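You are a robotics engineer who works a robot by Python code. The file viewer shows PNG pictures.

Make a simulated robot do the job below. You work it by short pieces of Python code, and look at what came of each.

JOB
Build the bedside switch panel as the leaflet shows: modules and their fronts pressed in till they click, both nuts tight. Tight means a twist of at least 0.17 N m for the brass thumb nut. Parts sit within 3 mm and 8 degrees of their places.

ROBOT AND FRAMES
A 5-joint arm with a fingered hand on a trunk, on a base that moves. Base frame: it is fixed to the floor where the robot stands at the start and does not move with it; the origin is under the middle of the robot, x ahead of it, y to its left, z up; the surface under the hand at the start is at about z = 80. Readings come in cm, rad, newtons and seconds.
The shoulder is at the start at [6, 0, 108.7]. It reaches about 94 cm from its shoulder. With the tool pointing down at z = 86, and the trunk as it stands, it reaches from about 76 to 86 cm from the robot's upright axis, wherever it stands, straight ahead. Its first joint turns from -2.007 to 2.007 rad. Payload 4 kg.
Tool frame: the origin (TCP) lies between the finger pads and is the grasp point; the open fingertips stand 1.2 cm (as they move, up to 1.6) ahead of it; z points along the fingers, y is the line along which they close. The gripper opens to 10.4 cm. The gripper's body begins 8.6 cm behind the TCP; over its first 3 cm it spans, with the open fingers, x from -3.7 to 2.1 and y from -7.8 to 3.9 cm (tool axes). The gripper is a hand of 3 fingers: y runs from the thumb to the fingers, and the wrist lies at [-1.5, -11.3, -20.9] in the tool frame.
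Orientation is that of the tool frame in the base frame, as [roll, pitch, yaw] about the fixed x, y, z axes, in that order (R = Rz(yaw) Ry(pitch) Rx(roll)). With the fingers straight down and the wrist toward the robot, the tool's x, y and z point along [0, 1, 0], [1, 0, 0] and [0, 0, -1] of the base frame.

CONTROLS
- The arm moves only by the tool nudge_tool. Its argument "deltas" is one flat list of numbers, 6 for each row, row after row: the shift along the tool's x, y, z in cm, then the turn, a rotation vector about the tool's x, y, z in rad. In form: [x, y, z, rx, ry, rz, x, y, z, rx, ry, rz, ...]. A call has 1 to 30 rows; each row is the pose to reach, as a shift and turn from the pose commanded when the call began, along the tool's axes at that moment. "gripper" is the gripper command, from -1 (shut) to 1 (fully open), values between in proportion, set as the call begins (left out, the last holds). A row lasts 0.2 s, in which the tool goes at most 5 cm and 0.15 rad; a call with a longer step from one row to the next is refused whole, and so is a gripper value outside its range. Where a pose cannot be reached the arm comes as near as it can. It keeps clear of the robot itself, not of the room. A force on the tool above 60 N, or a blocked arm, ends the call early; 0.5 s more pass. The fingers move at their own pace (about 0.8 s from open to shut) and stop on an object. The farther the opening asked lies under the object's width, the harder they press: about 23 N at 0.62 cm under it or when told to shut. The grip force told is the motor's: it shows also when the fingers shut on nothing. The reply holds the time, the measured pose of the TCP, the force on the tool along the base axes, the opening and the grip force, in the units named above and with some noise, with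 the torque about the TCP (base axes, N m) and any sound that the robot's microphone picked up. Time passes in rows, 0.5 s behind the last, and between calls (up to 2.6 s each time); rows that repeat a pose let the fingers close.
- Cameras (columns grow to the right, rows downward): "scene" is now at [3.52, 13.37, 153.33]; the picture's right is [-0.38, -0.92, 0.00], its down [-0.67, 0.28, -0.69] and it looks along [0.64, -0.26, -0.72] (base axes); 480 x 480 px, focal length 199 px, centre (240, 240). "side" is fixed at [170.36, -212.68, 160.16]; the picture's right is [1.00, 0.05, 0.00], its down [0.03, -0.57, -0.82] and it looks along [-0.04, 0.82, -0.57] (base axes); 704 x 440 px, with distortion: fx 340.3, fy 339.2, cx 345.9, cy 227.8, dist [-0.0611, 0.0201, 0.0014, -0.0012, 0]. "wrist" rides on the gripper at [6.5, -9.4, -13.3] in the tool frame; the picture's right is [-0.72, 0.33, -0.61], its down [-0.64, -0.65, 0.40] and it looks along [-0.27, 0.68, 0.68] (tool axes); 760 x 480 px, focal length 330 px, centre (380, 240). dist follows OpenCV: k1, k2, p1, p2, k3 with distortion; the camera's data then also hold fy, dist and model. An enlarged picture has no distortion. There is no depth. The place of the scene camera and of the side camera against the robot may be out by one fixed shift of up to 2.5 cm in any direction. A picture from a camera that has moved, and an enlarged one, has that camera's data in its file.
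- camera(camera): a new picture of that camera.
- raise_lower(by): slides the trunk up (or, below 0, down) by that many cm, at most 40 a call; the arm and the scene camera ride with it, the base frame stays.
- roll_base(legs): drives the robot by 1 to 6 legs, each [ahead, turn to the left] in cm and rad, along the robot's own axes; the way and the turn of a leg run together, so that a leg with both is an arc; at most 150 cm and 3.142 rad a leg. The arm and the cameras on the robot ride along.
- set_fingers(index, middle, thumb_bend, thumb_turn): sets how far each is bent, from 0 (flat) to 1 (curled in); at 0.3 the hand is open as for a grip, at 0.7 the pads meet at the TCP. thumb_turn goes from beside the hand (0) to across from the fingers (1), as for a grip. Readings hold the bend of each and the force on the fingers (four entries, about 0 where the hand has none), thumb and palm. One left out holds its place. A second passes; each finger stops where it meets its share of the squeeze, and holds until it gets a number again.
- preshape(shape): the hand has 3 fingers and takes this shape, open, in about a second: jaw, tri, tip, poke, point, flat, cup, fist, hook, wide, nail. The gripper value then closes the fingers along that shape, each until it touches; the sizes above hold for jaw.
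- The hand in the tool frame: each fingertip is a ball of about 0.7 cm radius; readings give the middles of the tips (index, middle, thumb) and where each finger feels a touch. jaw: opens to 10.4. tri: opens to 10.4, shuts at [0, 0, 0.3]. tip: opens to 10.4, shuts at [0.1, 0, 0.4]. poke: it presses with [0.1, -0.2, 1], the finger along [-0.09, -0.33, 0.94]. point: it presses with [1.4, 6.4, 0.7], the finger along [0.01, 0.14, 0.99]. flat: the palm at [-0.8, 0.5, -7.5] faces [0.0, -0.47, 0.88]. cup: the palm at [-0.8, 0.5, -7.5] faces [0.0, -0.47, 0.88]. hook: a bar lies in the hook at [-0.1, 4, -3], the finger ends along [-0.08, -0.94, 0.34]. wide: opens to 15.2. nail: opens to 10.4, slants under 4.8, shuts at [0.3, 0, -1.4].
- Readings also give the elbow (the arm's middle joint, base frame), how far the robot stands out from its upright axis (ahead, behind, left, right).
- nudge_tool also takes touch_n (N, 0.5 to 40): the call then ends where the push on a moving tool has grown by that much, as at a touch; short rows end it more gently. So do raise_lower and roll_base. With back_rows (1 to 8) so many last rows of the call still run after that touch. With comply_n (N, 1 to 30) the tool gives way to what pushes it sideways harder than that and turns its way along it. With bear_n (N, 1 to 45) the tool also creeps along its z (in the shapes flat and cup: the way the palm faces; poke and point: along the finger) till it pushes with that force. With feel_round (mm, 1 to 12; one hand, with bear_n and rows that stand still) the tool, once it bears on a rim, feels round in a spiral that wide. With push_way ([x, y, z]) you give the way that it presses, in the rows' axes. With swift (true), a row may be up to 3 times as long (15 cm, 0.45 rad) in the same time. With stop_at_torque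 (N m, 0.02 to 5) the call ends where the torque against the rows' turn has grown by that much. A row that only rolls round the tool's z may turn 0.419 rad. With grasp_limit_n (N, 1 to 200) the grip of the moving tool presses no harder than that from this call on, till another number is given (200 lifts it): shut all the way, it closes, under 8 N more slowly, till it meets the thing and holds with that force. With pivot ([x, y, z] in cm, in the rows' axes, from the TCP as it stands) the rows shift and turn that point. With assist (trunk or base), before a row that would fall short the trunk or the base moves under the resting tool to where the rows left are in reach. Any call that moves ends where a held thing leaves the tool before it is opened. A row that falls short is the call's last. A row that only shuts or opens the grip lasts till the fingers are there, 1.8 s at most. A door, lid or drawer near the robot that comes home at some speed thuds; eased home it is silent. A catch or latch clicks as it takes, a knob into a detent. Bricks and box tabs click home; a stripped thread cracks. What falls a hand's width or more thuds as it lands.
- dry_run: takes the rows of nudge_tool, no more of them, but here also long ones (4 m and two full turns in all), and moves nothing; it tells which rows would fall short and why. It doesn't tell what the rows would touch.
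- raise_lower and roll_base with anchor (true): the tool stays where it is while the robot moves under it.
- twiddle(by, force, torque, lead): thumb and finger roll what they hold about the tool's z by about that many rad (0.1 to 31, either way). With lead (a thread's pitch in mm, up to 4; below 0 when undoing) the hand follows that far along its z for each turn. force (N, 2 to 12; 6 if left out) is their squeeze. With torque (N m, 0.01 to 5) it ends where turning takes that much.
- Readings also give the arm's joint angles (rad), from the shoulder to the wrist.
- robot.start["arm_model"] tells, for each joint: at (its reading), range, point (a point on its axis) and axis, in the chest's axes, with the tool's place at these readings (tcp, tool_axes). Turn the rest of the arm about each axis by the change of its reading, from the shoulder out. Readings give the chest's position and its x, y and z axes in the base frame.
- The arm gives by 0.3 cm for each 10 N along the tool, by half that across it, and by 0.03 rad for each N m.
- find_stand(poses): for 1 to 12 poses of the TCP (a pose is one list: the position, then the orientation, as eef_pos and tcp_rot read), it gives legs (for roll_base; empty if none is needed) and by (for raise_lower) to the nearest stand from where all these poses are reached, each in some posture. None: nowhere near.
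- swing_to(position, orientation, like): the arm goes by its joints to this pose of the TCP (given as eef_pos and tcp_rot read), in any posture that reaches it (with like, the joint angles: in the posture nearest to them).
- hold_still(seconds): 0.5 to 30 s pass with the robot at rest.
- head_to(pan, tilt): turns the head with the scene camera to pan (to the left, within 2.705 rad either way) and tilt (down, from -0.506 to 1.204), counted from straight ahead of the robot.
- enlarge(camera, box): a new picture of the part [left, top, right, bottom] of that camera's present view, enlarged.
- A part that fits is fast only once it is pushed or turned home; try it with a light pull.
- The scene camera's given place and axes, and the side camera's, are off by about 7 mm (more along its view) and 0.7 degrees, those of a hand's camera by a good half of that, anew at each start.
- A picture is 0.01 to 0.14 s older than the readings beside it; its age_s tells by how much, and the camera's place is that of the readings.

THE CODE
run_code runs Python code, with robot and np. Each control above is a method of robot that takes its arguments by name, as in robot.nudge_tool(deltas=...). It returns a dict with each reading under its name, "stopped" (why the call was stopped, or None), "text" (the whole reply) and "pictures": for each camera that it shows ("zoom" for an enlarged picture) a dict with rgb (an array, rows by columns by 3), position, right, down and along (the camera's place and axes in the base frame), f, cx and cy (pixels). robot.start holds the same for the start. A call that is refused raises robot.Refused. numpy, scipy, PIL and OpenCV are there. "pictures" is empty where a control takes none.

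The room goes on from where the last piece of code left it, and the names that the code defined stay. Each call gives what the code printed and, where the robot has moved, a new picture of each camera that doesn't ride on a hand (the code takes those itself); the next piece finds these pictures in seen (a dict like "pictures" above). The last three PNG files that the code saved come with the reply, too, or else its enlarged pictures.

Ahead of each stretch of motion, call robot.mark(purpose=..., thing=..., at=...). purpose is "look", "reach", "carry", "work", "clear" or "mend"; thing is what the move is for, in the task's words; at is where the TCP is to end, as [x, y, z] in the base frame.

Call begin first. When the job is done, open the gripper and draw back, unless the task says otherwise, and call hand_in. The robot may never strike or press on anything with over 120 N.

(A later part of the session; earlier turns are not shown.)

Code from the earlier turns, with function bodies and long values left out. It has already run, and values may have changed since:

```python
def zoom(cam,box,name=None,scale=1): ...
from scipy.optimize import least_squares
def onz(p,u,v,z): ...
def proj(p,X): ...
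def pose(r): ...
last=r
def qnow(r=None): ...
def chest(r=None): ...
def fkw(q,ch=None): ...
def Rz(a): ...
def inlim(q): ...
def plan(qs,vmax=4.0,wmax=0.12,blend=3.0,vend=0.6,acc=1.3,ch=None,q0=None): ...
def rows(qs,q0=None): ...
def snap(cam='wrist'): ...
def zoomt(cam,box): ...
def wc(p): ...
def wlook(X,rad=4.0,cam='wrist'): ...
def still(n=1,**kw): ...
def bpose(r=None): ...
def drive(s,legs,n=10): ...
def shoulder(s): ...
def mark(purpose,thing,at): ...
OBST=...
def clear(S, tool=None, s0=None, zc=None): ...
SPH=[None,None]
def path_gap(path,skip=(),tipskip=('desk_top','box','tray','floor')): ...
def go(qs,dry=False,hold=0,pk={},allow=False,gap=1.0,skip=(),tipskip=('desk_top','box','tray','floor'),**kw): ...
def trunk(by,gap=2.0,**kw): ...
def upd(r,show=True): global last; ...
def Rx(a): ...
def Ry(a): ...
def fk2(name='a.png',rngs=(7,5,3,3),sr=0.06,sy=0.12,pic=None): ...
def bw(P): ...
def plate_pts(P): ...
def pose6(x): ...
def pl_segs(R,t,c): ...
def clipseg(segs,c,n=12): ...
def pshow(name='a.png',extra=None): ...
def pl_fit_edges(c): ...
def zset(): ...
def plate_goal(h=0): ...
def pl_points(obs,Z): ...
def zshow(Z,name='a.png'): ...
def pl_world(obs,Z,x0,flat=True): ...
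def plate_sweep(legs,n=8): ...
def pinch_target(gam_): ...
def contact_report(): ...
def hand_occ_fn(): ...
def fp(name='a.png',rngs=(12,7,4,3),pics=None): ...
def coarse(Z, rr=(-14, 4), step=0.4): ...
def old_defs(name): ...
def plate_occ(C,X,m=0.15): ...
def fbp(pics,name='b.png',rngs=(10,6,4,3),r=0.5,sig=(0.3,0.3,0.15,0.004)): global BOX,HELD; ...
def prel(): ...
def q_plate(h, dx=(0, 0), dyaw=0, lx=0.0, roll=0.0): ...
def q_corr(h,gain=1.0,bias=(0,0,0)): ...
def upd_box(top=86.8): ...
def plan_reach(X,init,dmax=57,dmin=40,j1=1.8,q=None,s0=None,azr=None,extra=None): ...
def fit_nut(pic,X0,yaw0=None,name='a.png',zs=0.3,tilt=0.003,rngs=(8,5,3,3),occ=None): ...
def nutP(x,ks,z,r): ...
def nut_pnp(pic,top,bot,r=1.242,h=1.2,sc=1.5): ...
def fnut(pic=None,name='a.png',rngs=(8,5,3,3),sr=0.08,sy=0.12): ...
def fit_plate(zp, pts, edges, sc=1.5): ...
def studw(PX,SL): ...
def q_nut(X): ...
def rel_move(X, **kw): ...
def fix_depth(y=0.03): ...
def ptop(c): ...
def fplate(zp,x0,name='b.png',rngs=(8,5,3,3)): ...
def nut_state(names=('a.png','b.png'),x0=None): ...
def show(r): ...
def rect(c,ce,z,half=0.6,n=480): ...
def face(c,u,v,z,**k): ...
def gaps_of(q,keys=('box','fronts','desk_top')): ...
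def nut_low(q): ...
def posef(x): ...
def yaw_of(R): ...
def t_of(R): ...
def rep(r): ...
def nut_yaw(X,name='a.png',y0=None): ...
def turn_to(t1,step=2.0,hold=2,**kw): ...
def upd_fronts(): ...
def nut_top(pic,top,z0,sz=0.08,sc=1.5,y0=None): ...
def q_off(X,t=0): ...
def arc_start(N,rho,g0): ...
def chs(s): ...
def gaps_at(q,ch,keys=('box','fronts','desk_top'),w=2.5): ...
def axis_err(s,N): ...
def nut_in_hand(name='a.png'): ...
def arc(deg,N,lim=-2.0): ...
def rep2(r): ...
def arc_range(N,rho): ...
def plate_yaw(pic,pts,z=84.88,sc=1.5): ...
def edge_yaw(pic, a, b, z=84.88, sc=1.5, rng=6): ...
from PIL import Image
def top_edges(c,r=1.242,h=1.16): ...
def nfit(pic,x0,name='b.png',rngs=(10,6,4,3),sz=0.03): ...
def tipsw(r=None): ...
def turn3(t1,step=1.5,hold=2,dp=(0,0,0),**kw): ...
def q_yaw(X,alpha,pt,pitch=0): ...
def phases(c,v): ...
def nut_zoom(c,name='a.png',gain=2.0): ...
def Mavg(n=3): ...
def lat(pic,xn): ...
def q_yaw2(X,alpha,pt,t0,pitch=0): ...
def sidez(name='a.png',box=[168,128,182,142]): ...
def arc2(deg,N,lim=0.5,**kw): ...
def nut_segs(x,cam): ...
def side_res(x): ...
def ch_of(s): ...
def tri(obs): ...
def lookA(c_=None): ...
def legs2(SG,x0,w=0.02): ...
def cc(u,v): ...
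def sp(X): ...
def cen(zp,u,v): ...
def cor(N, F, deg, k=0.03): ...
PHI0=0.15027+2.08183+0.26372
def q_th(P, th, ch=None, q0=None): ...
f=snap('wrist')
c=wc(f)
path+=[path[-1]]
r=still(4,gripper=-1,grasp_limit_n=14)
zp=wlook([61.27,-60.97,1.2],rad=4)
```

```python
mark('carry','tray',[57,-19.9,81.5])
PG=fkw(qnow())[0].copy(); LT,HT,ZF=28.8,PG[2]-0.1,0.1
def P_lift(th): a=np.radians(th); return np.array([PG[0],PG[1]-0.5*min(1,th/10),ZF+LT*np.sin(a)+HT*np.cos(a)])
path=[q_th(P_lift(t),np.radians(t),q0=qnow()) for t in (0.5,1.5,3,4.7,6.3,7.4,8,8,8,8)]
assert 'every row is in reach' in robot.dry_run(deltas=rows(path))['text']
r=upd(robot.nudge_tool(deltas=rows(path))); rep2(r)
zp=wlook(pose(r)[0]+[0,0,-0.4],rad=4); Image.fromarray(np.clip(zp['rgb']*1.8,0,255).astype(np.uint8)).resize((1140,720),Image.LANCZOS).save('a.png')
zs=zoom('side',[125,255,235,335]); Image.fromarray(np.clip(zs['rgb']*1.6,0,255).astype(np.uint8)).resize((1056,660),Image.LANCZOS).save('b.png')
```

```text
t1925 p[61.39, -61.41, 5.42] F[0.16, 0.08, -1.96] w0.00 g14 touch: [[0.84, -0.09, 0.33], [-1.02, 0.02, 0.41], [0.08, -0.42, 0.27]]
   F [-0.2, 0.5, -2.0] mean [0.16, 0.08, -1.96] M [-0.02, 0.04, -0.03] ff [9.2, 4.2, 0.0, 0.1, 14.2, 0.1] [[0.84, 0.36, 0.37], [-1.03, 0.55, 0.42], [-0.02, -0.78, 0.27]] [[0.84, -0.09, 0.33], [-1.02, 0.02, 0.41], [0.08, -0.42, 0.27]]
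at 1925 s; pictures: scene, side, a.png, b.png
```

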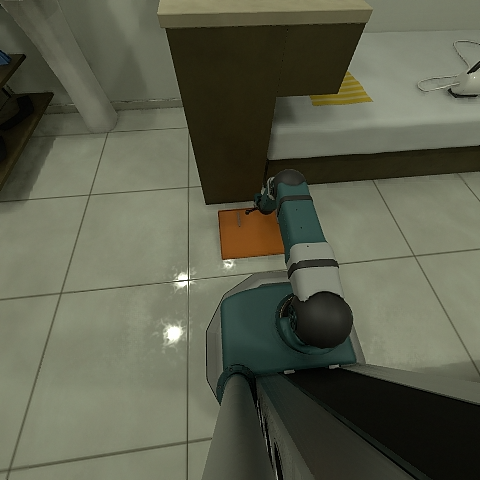

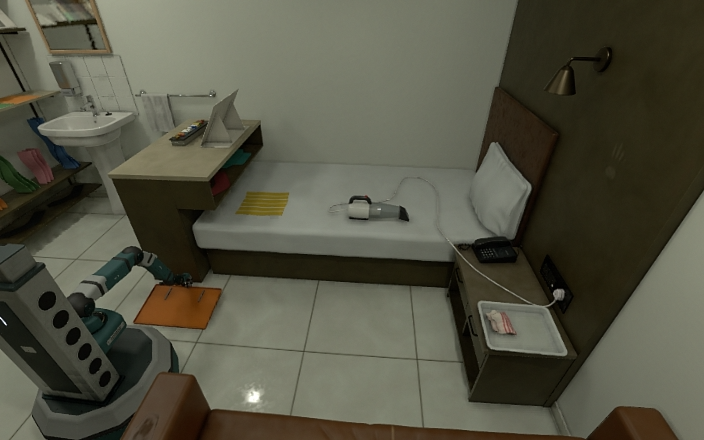

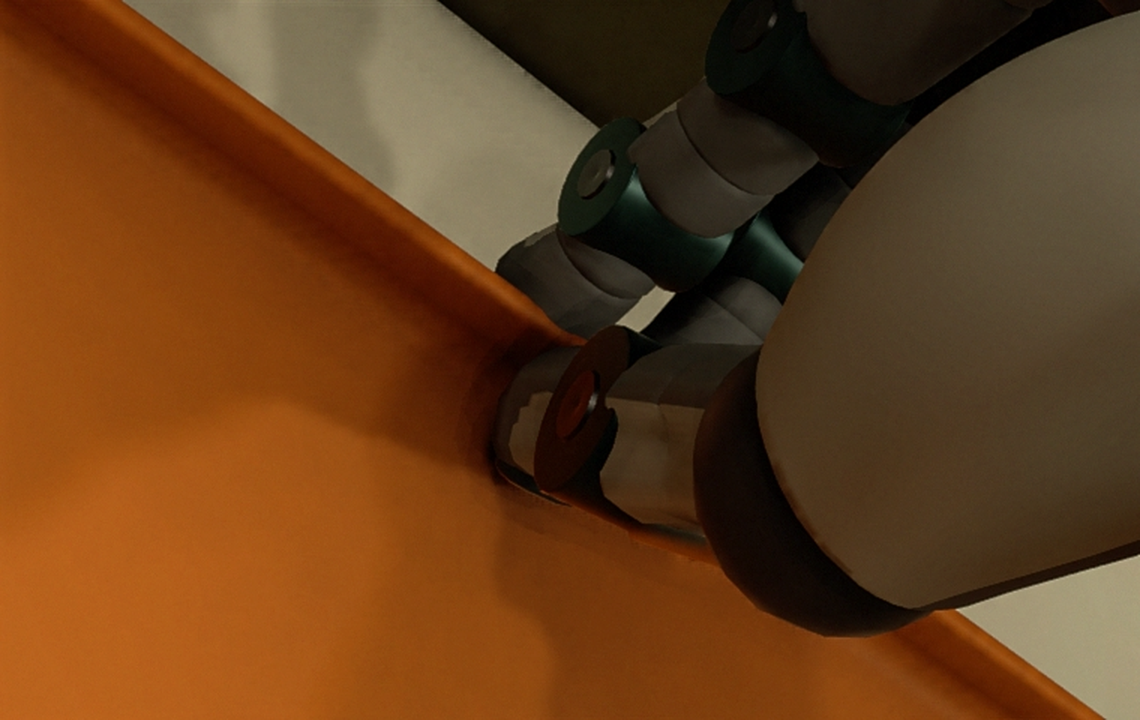

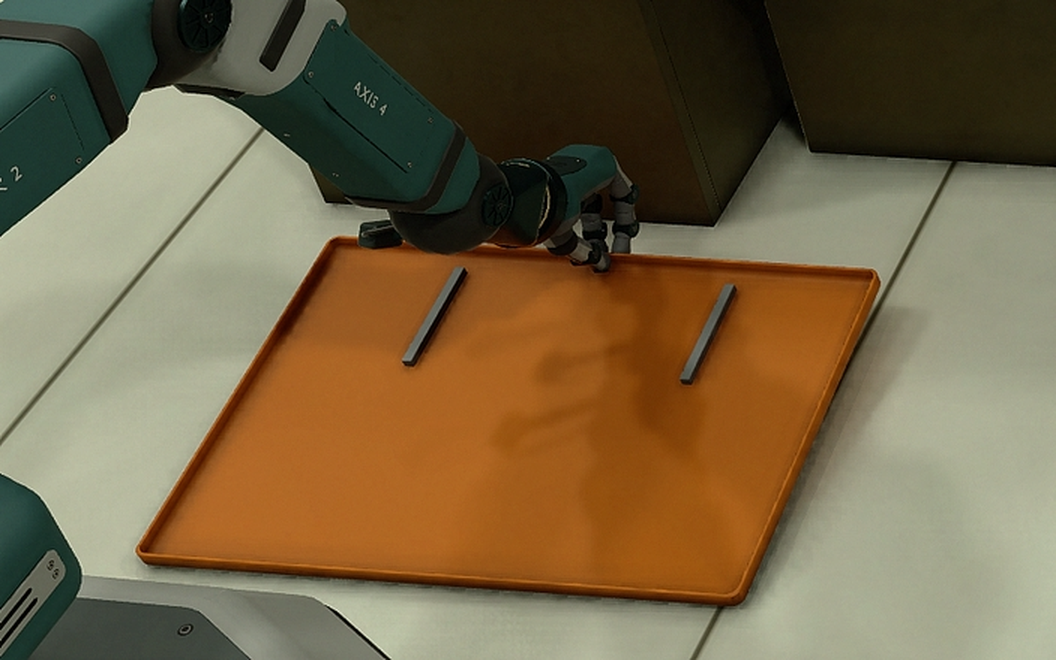

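```python
def look_tray(box=[100,215,235,335]):
    z=zoomt('wrist',[270,230,450,344]); Image.fromarray(np.clip(z['rgb']*1.8,0,255).astype(np.uint8)).resize((1140,720),Image.LANCZOS).save('a.png')
    zs=zoom('side',box); Image.fromarray(np.clip(zs['rgb']*1.6,0,255).astype(np.uint8)).resize((1056,660),Image.LANCZOS).save('b.png'); return z
z0=look_tray(); Image.open('a.png').save('c.png')
ths=np.r_[9,11,np.arange(14,69,3.6),71,73,74.3,75,75,75]; path=[]; q=qnow()
for t in ths: q=q_th(P_lift(t),np.radians(t),q0=q); assert inlim(q); path.append(q)
print(len(path),path_gap(path,skip=('tray',)))
t=robot.dry_run(deltas=rows(path))['text']; assert 'every row is in reach' in t,t
r=upd(robot.nudge_tool(deltas=rows(path))); rep2(r); z1=look_tray()
```

```text
24 (4.7, 'desk_body', 'knI')
t1930 p[61.27, -61.63, 28.26] F[0.03, -0.55, -3.35] w0.00 g14 touch: [[0.78, -0.18, 0.43], [-1.09, -0.08, 0.31], [0.23, -0.48, 0.45]]
   F [0.2, 0.7, -2.6] mean [0.03, -0.55, -3.35] M [-0.02, 0.04, 0.03] ff [9.9, 2.5, 0.1, 0.0, 17.4, 0.0] [[0.92, 0.28, 0.35], [-1.03, 0.53, 0.33], [0.09, -0.88, 0.27]] [[0.78, -0.18, 0.43], [-1.09, -0.08, 0.31], [0.23, -0.48, 0.45]]
at 1930 s; pictures: scene, side, c.png, a.png, b.png
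```

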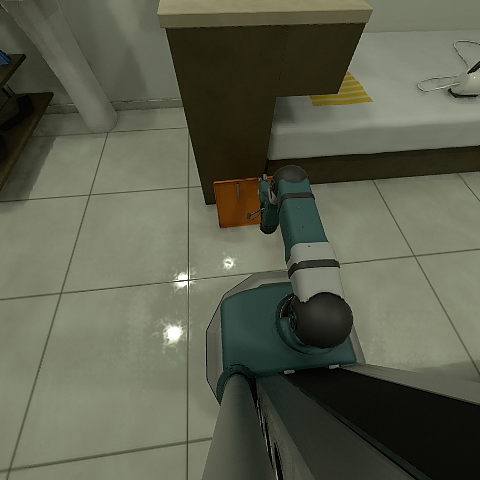

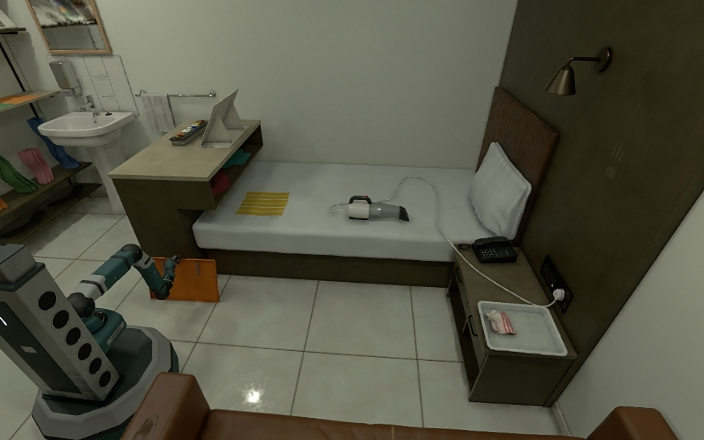

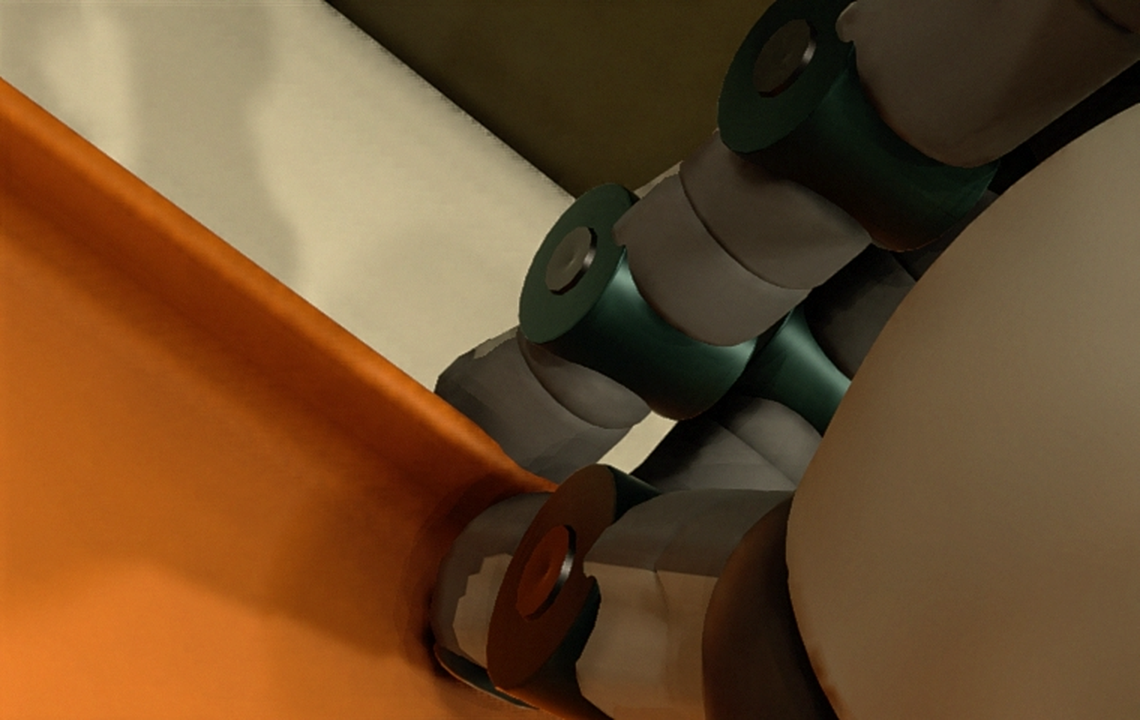

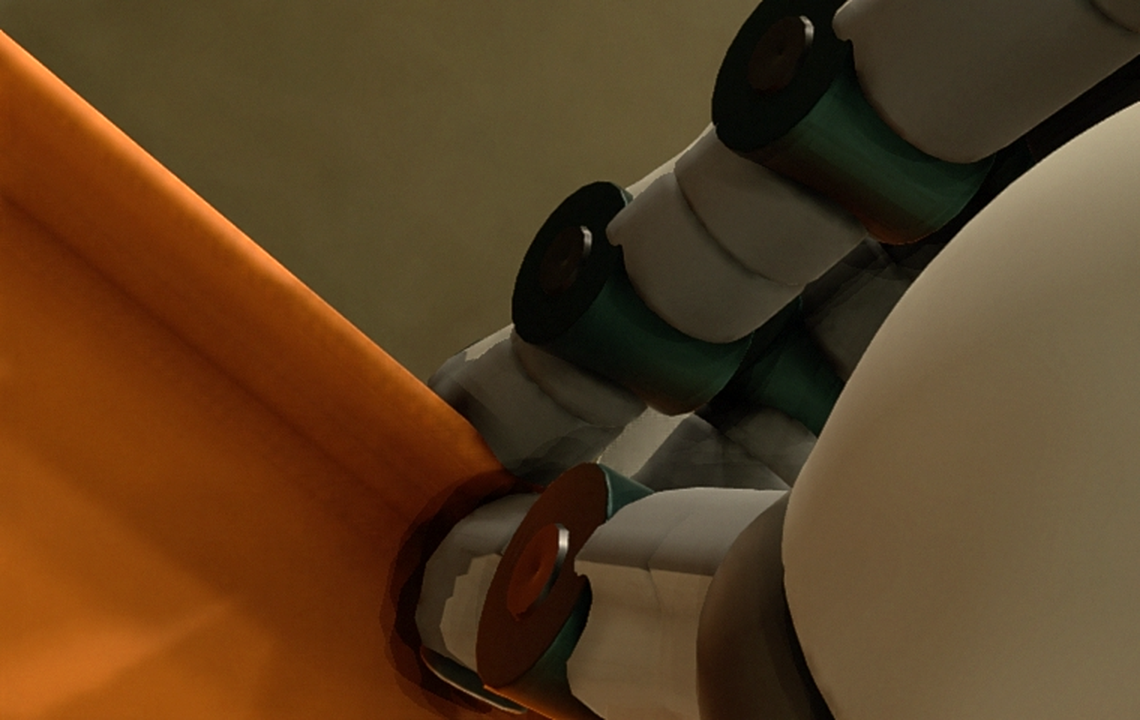

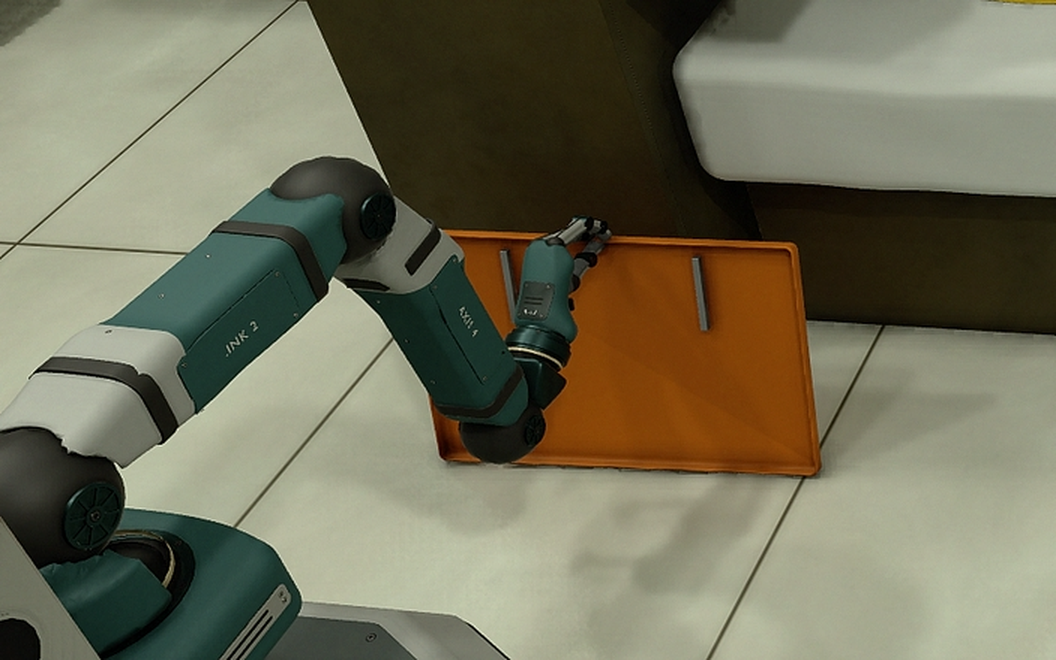

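```python
f=snap('wrist'); Image.fromarray(np.clip(f['rgb']*1.5,0,255).astype(np.uint8)).resize((1520,960),Image.LANCZOS).save('a.png')
zs=zoom('side',[100,215,235,335])
for n,(u,v,z) in dict(SE=(820,474,0.3),SW=(440,458,0.3),NE=(797,243,28.4),Nm=(620,236,28.4)).items(): print(n,onz(zs,u/1.5,v/1.5,z).round(1))
zt=zoomt('scene',[195,160,295,260]); Image.fromarray(np.clip(zt['rgb']*1.5,0,255).astype(np.uint8)).resize((960,960),Image.LANCZOS).save('b.png')
```

```text
SE [ 83.5 -69.6   0.3]
SW [ 37.9 -69.4   0.3]
NE [ 84.  -61.2  28.4]
Nm [ 63.7 -61.1  28.4]
at 1930 s; pictures: a.png, b.png
```

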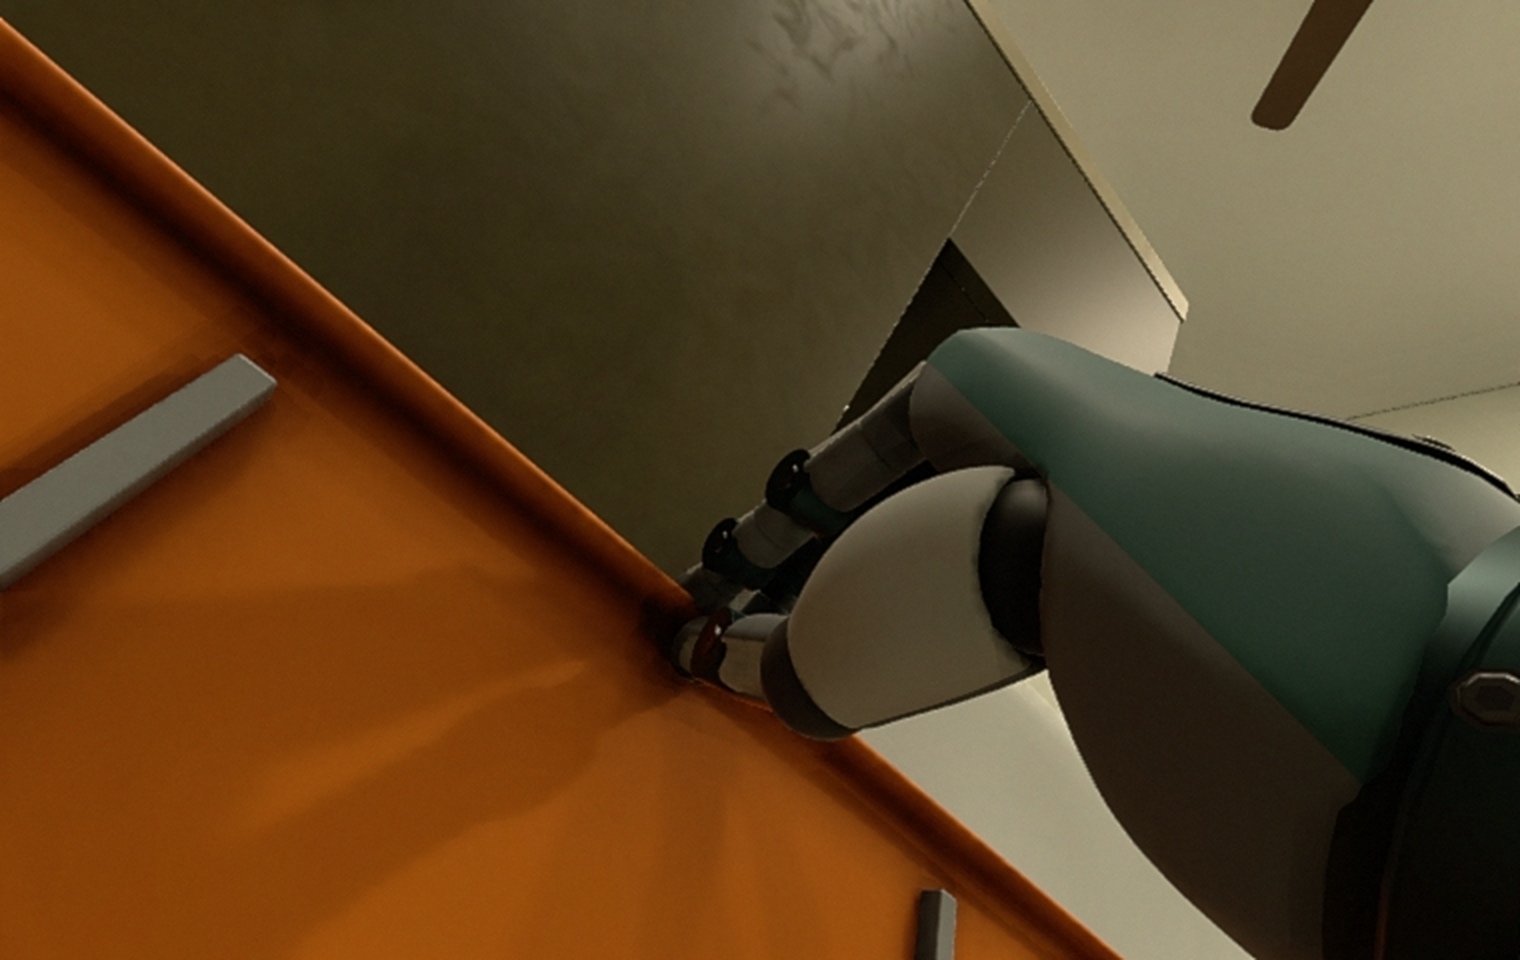

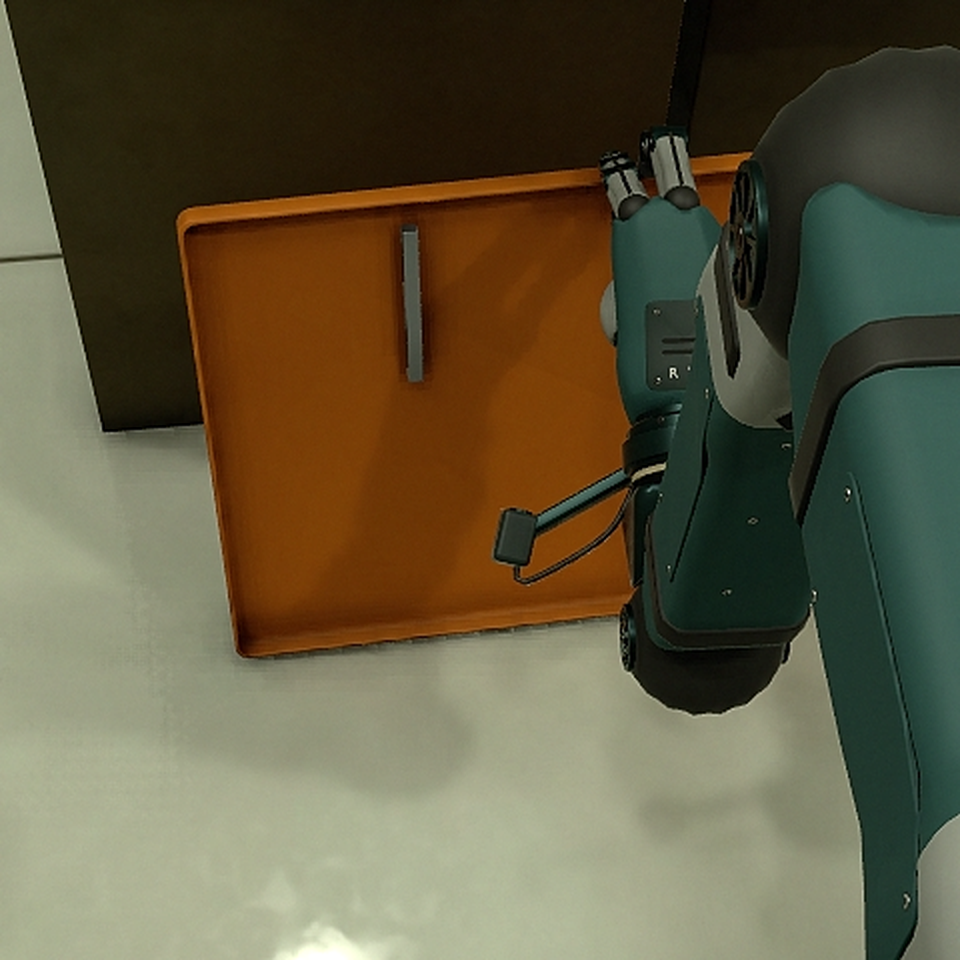

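```python
K=[(76,28.4),(77.5,28.62),(79,28.85),(80.5,29.1),(82,29.5),(83,30.1),(84,31),(84.7,32),(85.2,33),(85.6,33.7),(85.8,34),(85.8,34),(85.8,34)]
path=[]; q=qnow()
for t,z in K: q=q_th([PG[0],PG[1]-0.5,z],np.radians(t),q0=q); assert inlim(q),(t,q); path.append(q)
print(np.array(path)[:,3].round(3))
t=robot.dry_run(deltas=rows(path))['text']; assert 'every row is in reach' in t,t
r=upd(robot.nudge_tool(deltas=rows(path))); rep2(r); z1=look_tray()
```

```text
[-1.858 -1.879 -1.9   -1.92  -1.94  -1.953 -1.967 -1.976 -1.982 -1.987 -1.989 -1.989 -1.989]
t1933 p[61.21, -61.54, 34.24] F[-0.15, 0.15, -4.44] w0.00 g13 touch: [[0.83, -0.25, 0.4], [-1.07, -0.14, 0.33], [0.08, -0.52, 0.24]]
   F [-0.4, -0.9, -4.4] mean [-0.15, 0.15, -4.44] M [-0.01, 0.02, 0.0] ff [8.8, 2.7, 0.1, 0.1, 16.2, 0.1] [[0.81, 0.22, 0.39], [-0.99, 0.36, 0.25], [0.1, -1.03, 0.37]] [[0.83, -0.25, 0.4], [-1.07, -0.14, 0.33], [0.08, -0.52, 0.24]]
at 1933 s; pictures: scene, side, a.png, b.png
```

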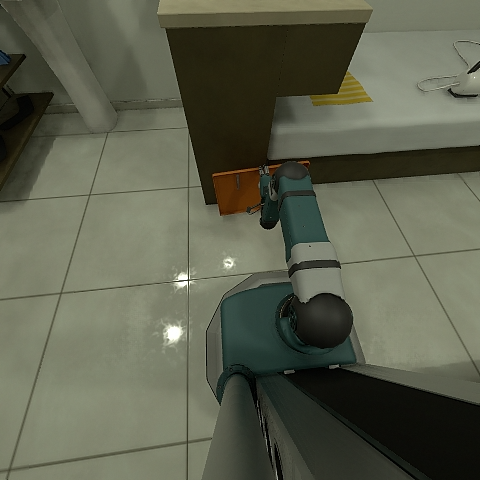

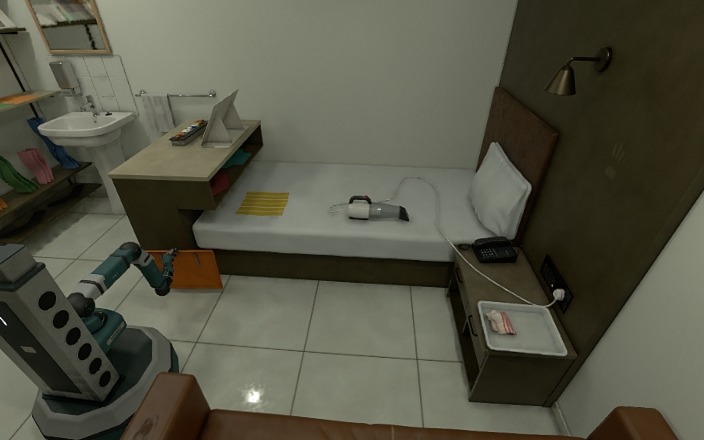

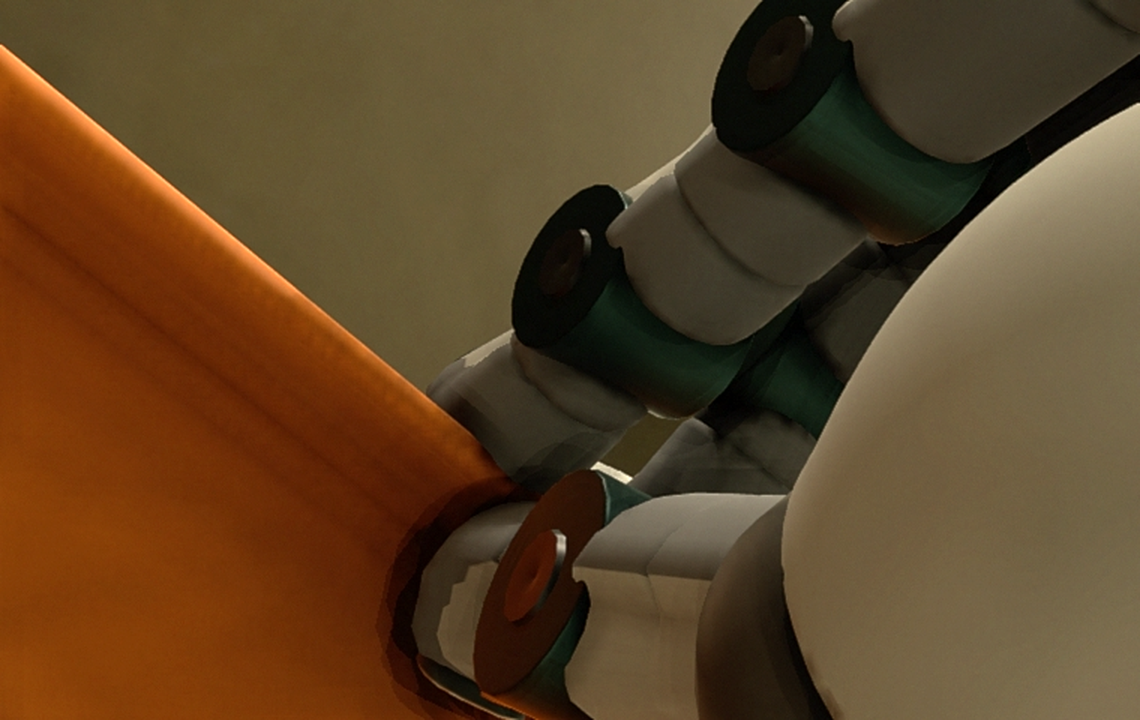

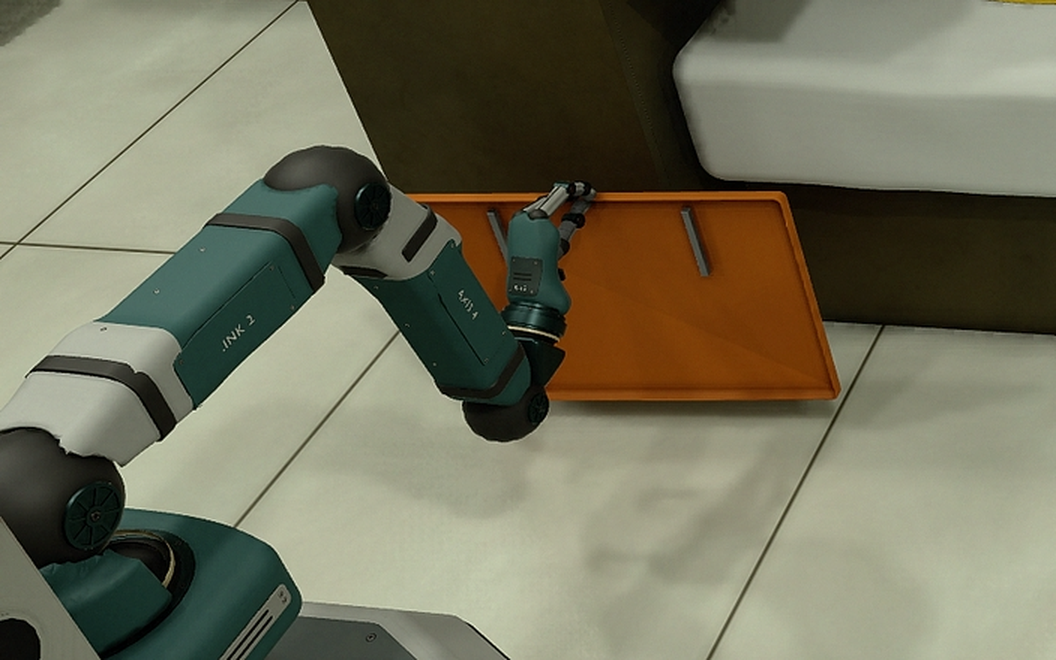

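```python
s0=bpose(); LEG=[[30.3,0.24]]; S1=drive(s0,LEG)[-1]; sh=shoulder(S1); GOAL=np.array([57.3,-21.2]); u=(GOAL-sh)/np.linalg.norm(GOAL-sh); print(S1,sh,np.degrees(np.arctan2(u[1],u[0])),np.linalg.norm(GOAL-sh))
zc0=chest()[0][2]; ch1=(np.r_[S1[:2],zc0+40],Rz(S1[2]))
PH=np.r_[sh+u*(np.linalg.norm(GOAL-sh)-22.5),113.0]; qH=q_th(PH,np.radians(87.5),ch1); print(PH,qH)
PE=fkw(qH)[0]; print('now that is',PE)
q=qnow(); P0=fkw(q)[0]; th0=np.degrees(PHI0-q[1:4].sum()); n=28; path=[]
for i in range(1,n+1):
    s=0.5-0.5*np.cos(np.pi*i/n); s2=np.clip((i/n-0.12)/0.88,0,1); s2=0.5-0.5*np.cos(np.pi*s2)
    q=q_th(np.r_[P0[:2]+(PE-P0)[:2]*s2,P0[2]+(PE[2]-P0[2])*s],np.radians(th0+(87.5-th0)*s2),q0=q); assert inlim(q),(i,q); path.append(q)
path+=[path[-1]]*2
print(np.array(path)[:,3].round(2),path_gap(path,skip=('tray',)))
t=robot.dry_run(deltas=rows(path))['text']; assert 'every row is in reach' in t,t
r=upd(robot.nudge_tool(deltas=rows(path))); rep2(r); z1=look_tray([60,150,230,310])
```

```text
[  55.125 -102.198    1.763] [ 53.979 -96.308] 87.46800760926114 75.18148239149438
[ 56.306 -43.678 113.   ] [ 0.265  0.152  2.414 -1.598  0.   ]
now that is [ 72.362 -75.778  72.978]
[-1.99 -1.99 -1.99 -1.99 -1.99 -1.99 -1.99 -1.99 -1.99 -1.99 -1.99 -1.98 -1.97 -1.96 -1.94 -1.91 -1.88 -1.85 -1.82 -1.78 -1.75 -1.71 -1.68 -1.65
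 -1.63 -1.61 -1.6  -1.6  -1.6  -1.6 ] (7.6, 'desk_body', 'index')
t1939 p[72.41, -75.68, 72.86] F[0.49, 0.01, -4.15] w0.00 g14 touch: [[0.71, -0.22, 0.42], [-1.15, -0.1, 0.3], [0.08, -0.49, 0.38]]
   F [1.0, -0.5, -4.2] mean [0.49, 0.01, -4.15] M [0.0, 0.04, 0.01] ff [8.4, 2.4, 0.1, 0.1, 15.8, 0.0] [[0.79, 0.28, 0.37], [-1.1, 0.51, 0.35], [0.05, -0.87, 0.27]] [[0.71, -0.22, 0.42], [-1.15, -0.1, 0.3], [0.08, -0.49, 0.38]]
at 1939 s; pictures: scene, side, a.png, b.png
```

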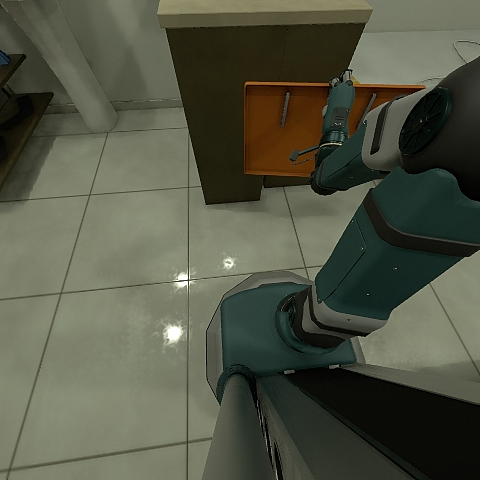

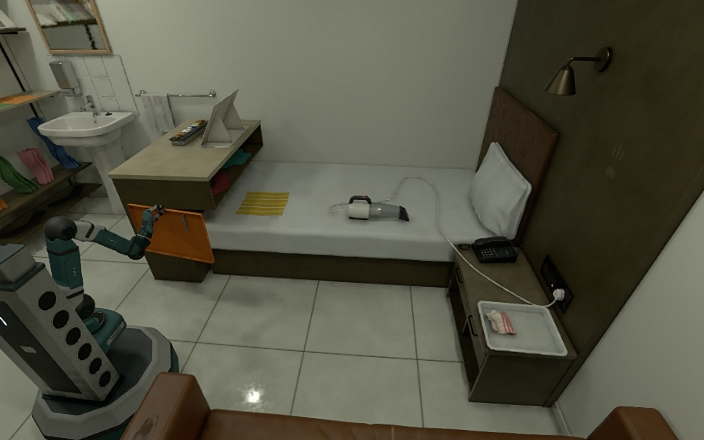

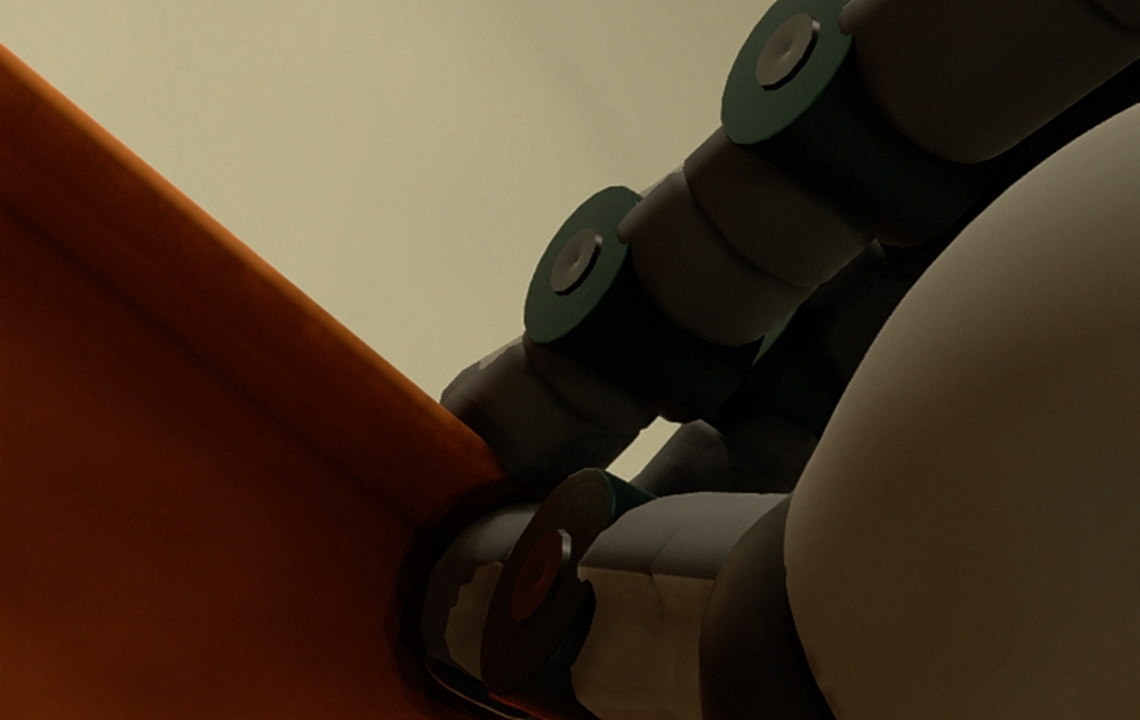

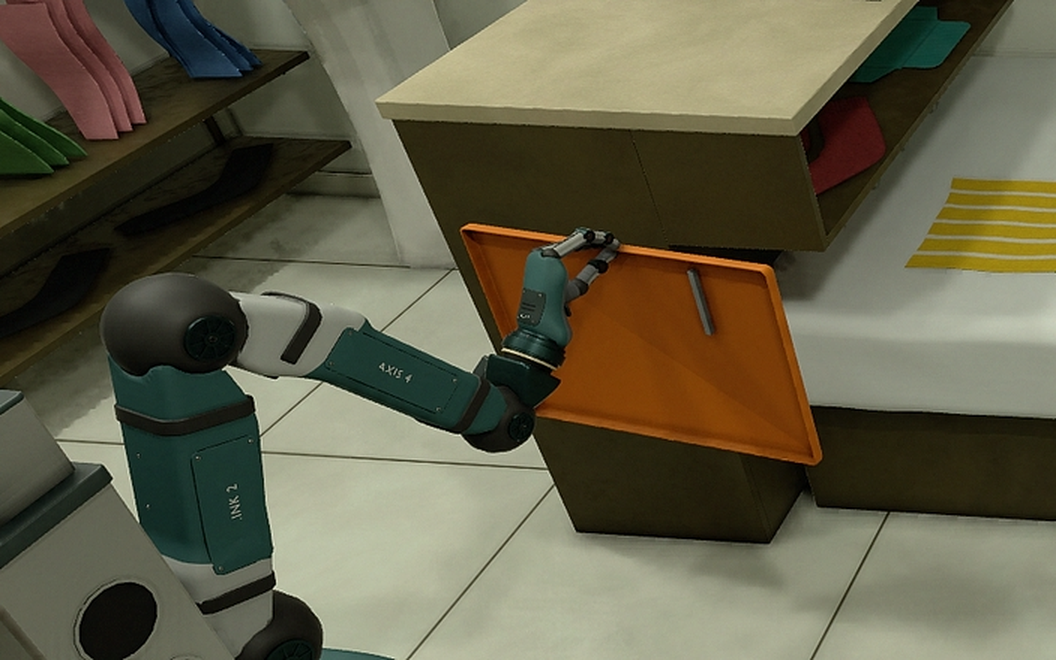

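```python
r=trunk(40); rep2(r); p,R=pose(r); print(p)
z1=look_tray([50,100,230,260])
zt=zoomt('scene',[190,20,450,280]); Image.fromarray(np.clip(zt['rgb']*1.5,0,255).astype(np.uint8)).resize((960,960),Image.LANCZOS).save('c.png')
```

```text
t1945 p[72.49, -75.67, 112.77] F[0.6, 0.3, -4.8] w0.00 g14 touch: [[0.72, -0.1, 0.46], [-1.02, -0.06, 0.38], [0.12, -0.41, 0.28]]
   F [0.6, 0.3, -4.8] mean None M [-0.01, 0.04, 0.0] ff [7.6, 2.9, 0.0, 0.0, 14.8, 0.0] [[0.79, 0.28, 0.37], [-1.1, 0.51, 0.35], [0.05, -0.87, 0.27]] [[0.72, -0.1, 0.46], [-1.02, -0.06, 0.38], [0.12, -0.41, 0.28]]
[ 72.49 -75.67 112.77]
at 1945 s; pictures: scene, side, a.png, b.png, c.png
```

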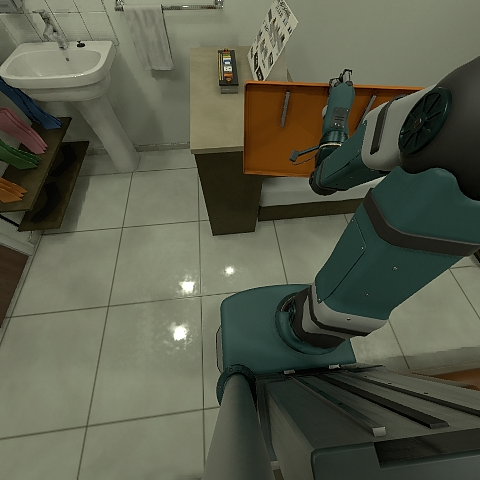

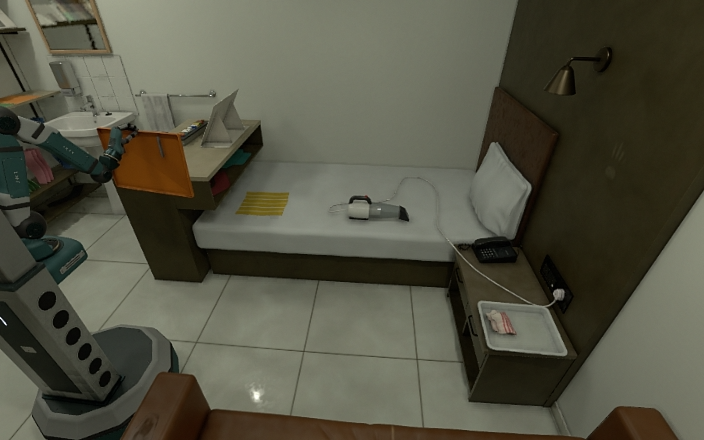

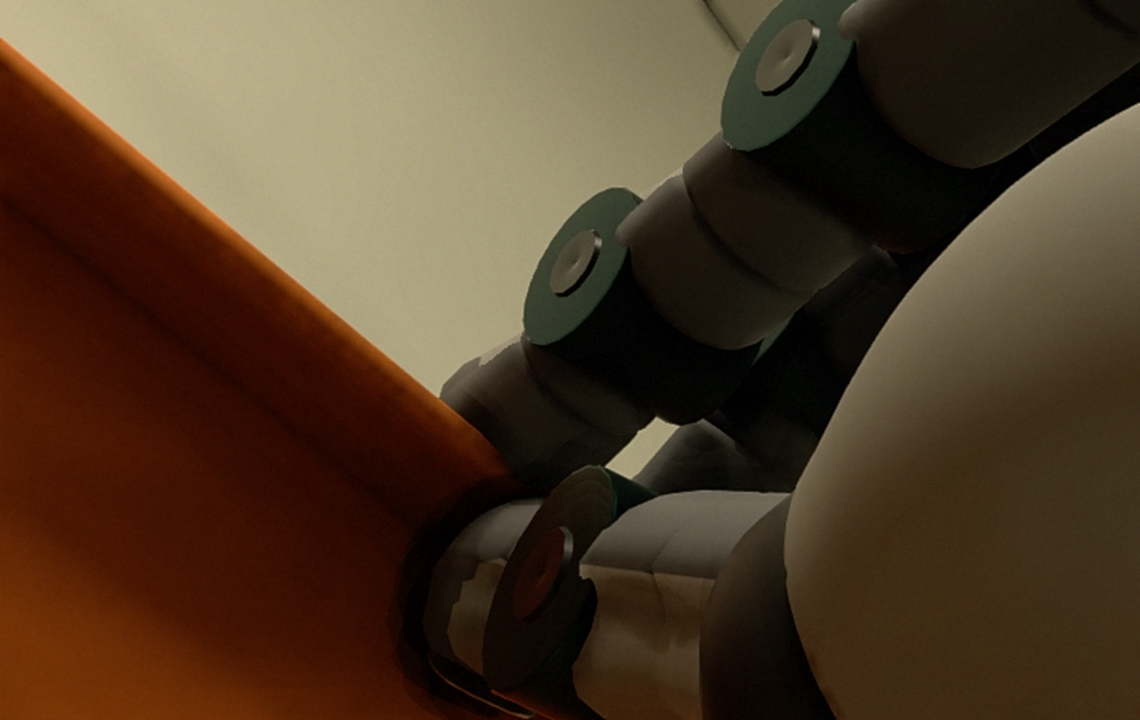

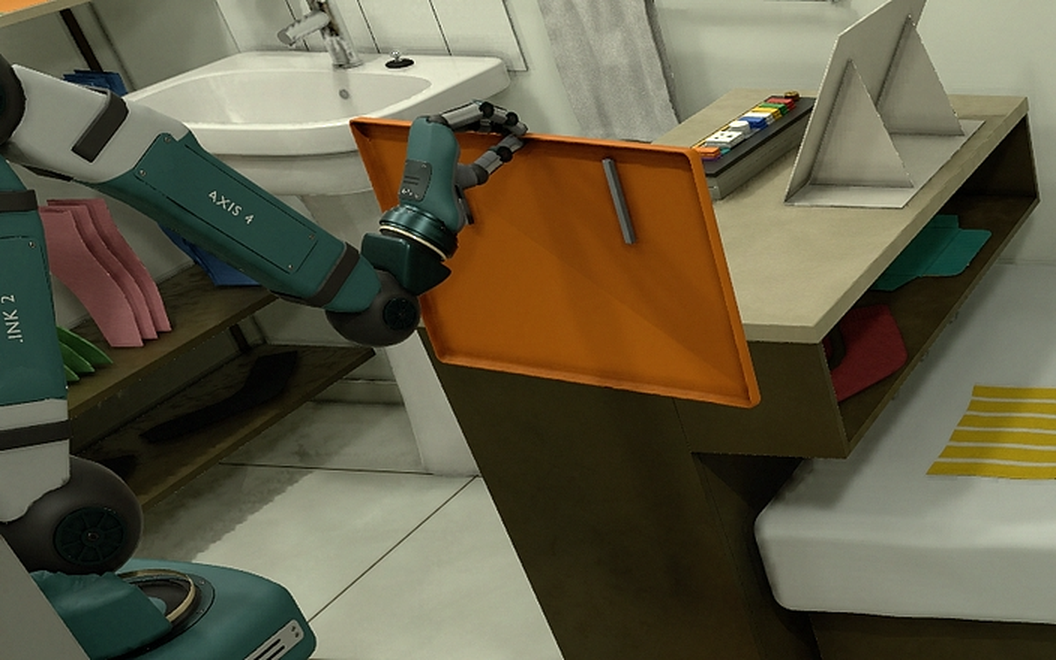

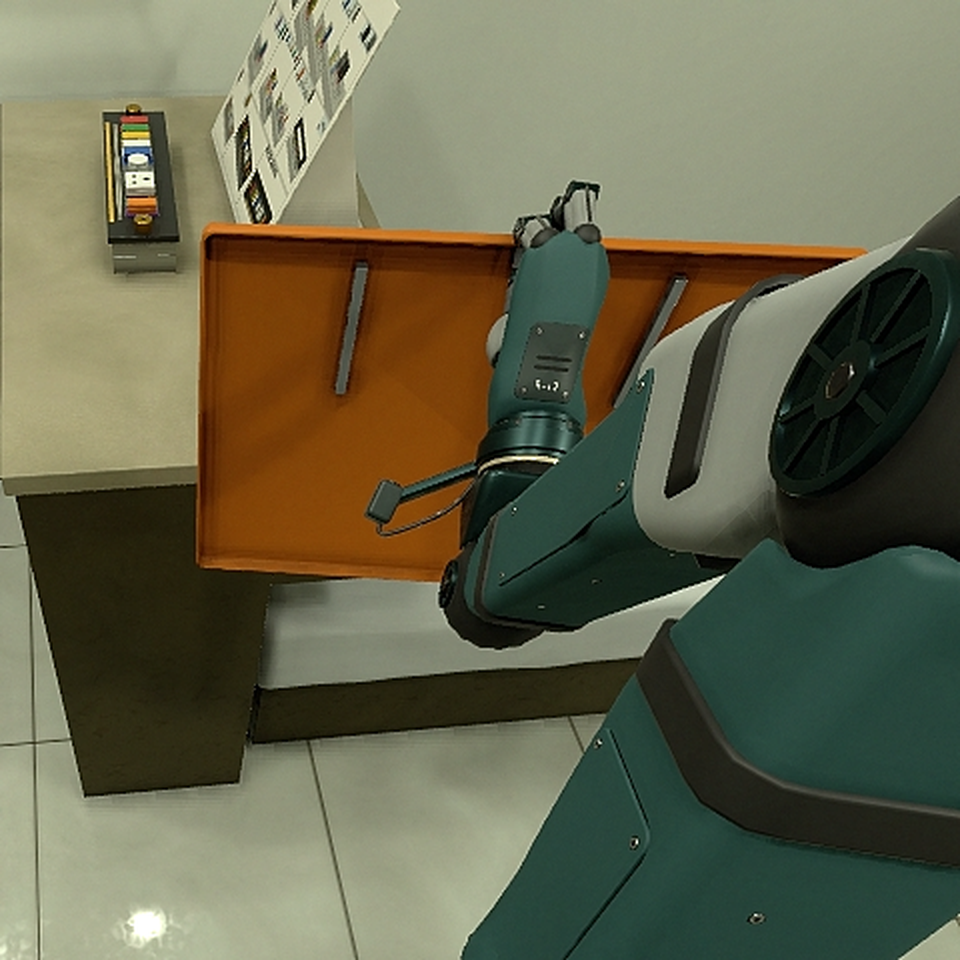

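```python
zs=zoom('side',[50,100,230,260]); k=zt['rgb'].shape[1]/960
def tray_hang(x,C):
    # C: corners in the tray's axes (east, toward the far rim, up from the bottom), origin under the pinch
    R_=Rz(x[3])@Ry(x[4])@Rx(x[5]); return C@R_.T+x[:3]
Cn=np.array([[-22.5,0.1,0.3],[22.5,0.1,0.3],[22.5,-28.5,0.3],[-22.5,-28.5,0.3]])
Us=np.array([[350,120],[694,150],[756,407],[438,362]])/1.5; Uc=np.array([[203,234],[0,0],[0,0],[198,568]])*k
p=pose(last)[0]
def res(x):
    W=tray_hang(x,Cn); return np.r_[((proj(zs,W+x[6:9])-Us)/1.5).ravel(),((proj(zt,W+x[9:12])-Uc)[[0,3]]/1.5).ravel(),(x[:3]-p-[0,0.35,-0.1])/[0.5,0.1,0.1],x[6:12]/1.0]
s=least_squares(res,np.r_[p,-0.2,0,1.5,np.zeros(6)]); print(s.x[:3].round(2),np.degrees(s.x[3:6]).round(1),s.x[6:].round(1),s.cost); print(tray_hang(s.x,Cn).round(1)); print(yaw_of(Rz(0)@pose(last)[1]@Rx(np.radians(87.5))), np.degrees(bpose()[2]-qnow()[0]))
OBST['tray']=(np.array([[500,500],[501,500],[501,501],[500,501.]]),0,1)
SPH[1]=None; S=drive(bpose(),LEG,20); print(clear(S,qnow(),bpose()).reshape(-1,len(S)).min(1).round(1))
```

```text
[ 72.59 -75.33 112.66] [-13.1  -1.2  84.8] [ 0.2 -0.1 -0.1  0.2 -0.7 -0.6] 0.9525574692392152
[[ 50.6 -70.5 112.3]
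 [ 94.4 -80.7 113.2]
 [ 94.4 -83.4  84.8]
 [ 50.6 -73.1  83.9]]
72.14784162740973 71.96236256988404
[ 12.2  32.7  15.9 132.3  44.9  28.   29.7]
at 1945 s; pictures: 2750_zoom.png
```

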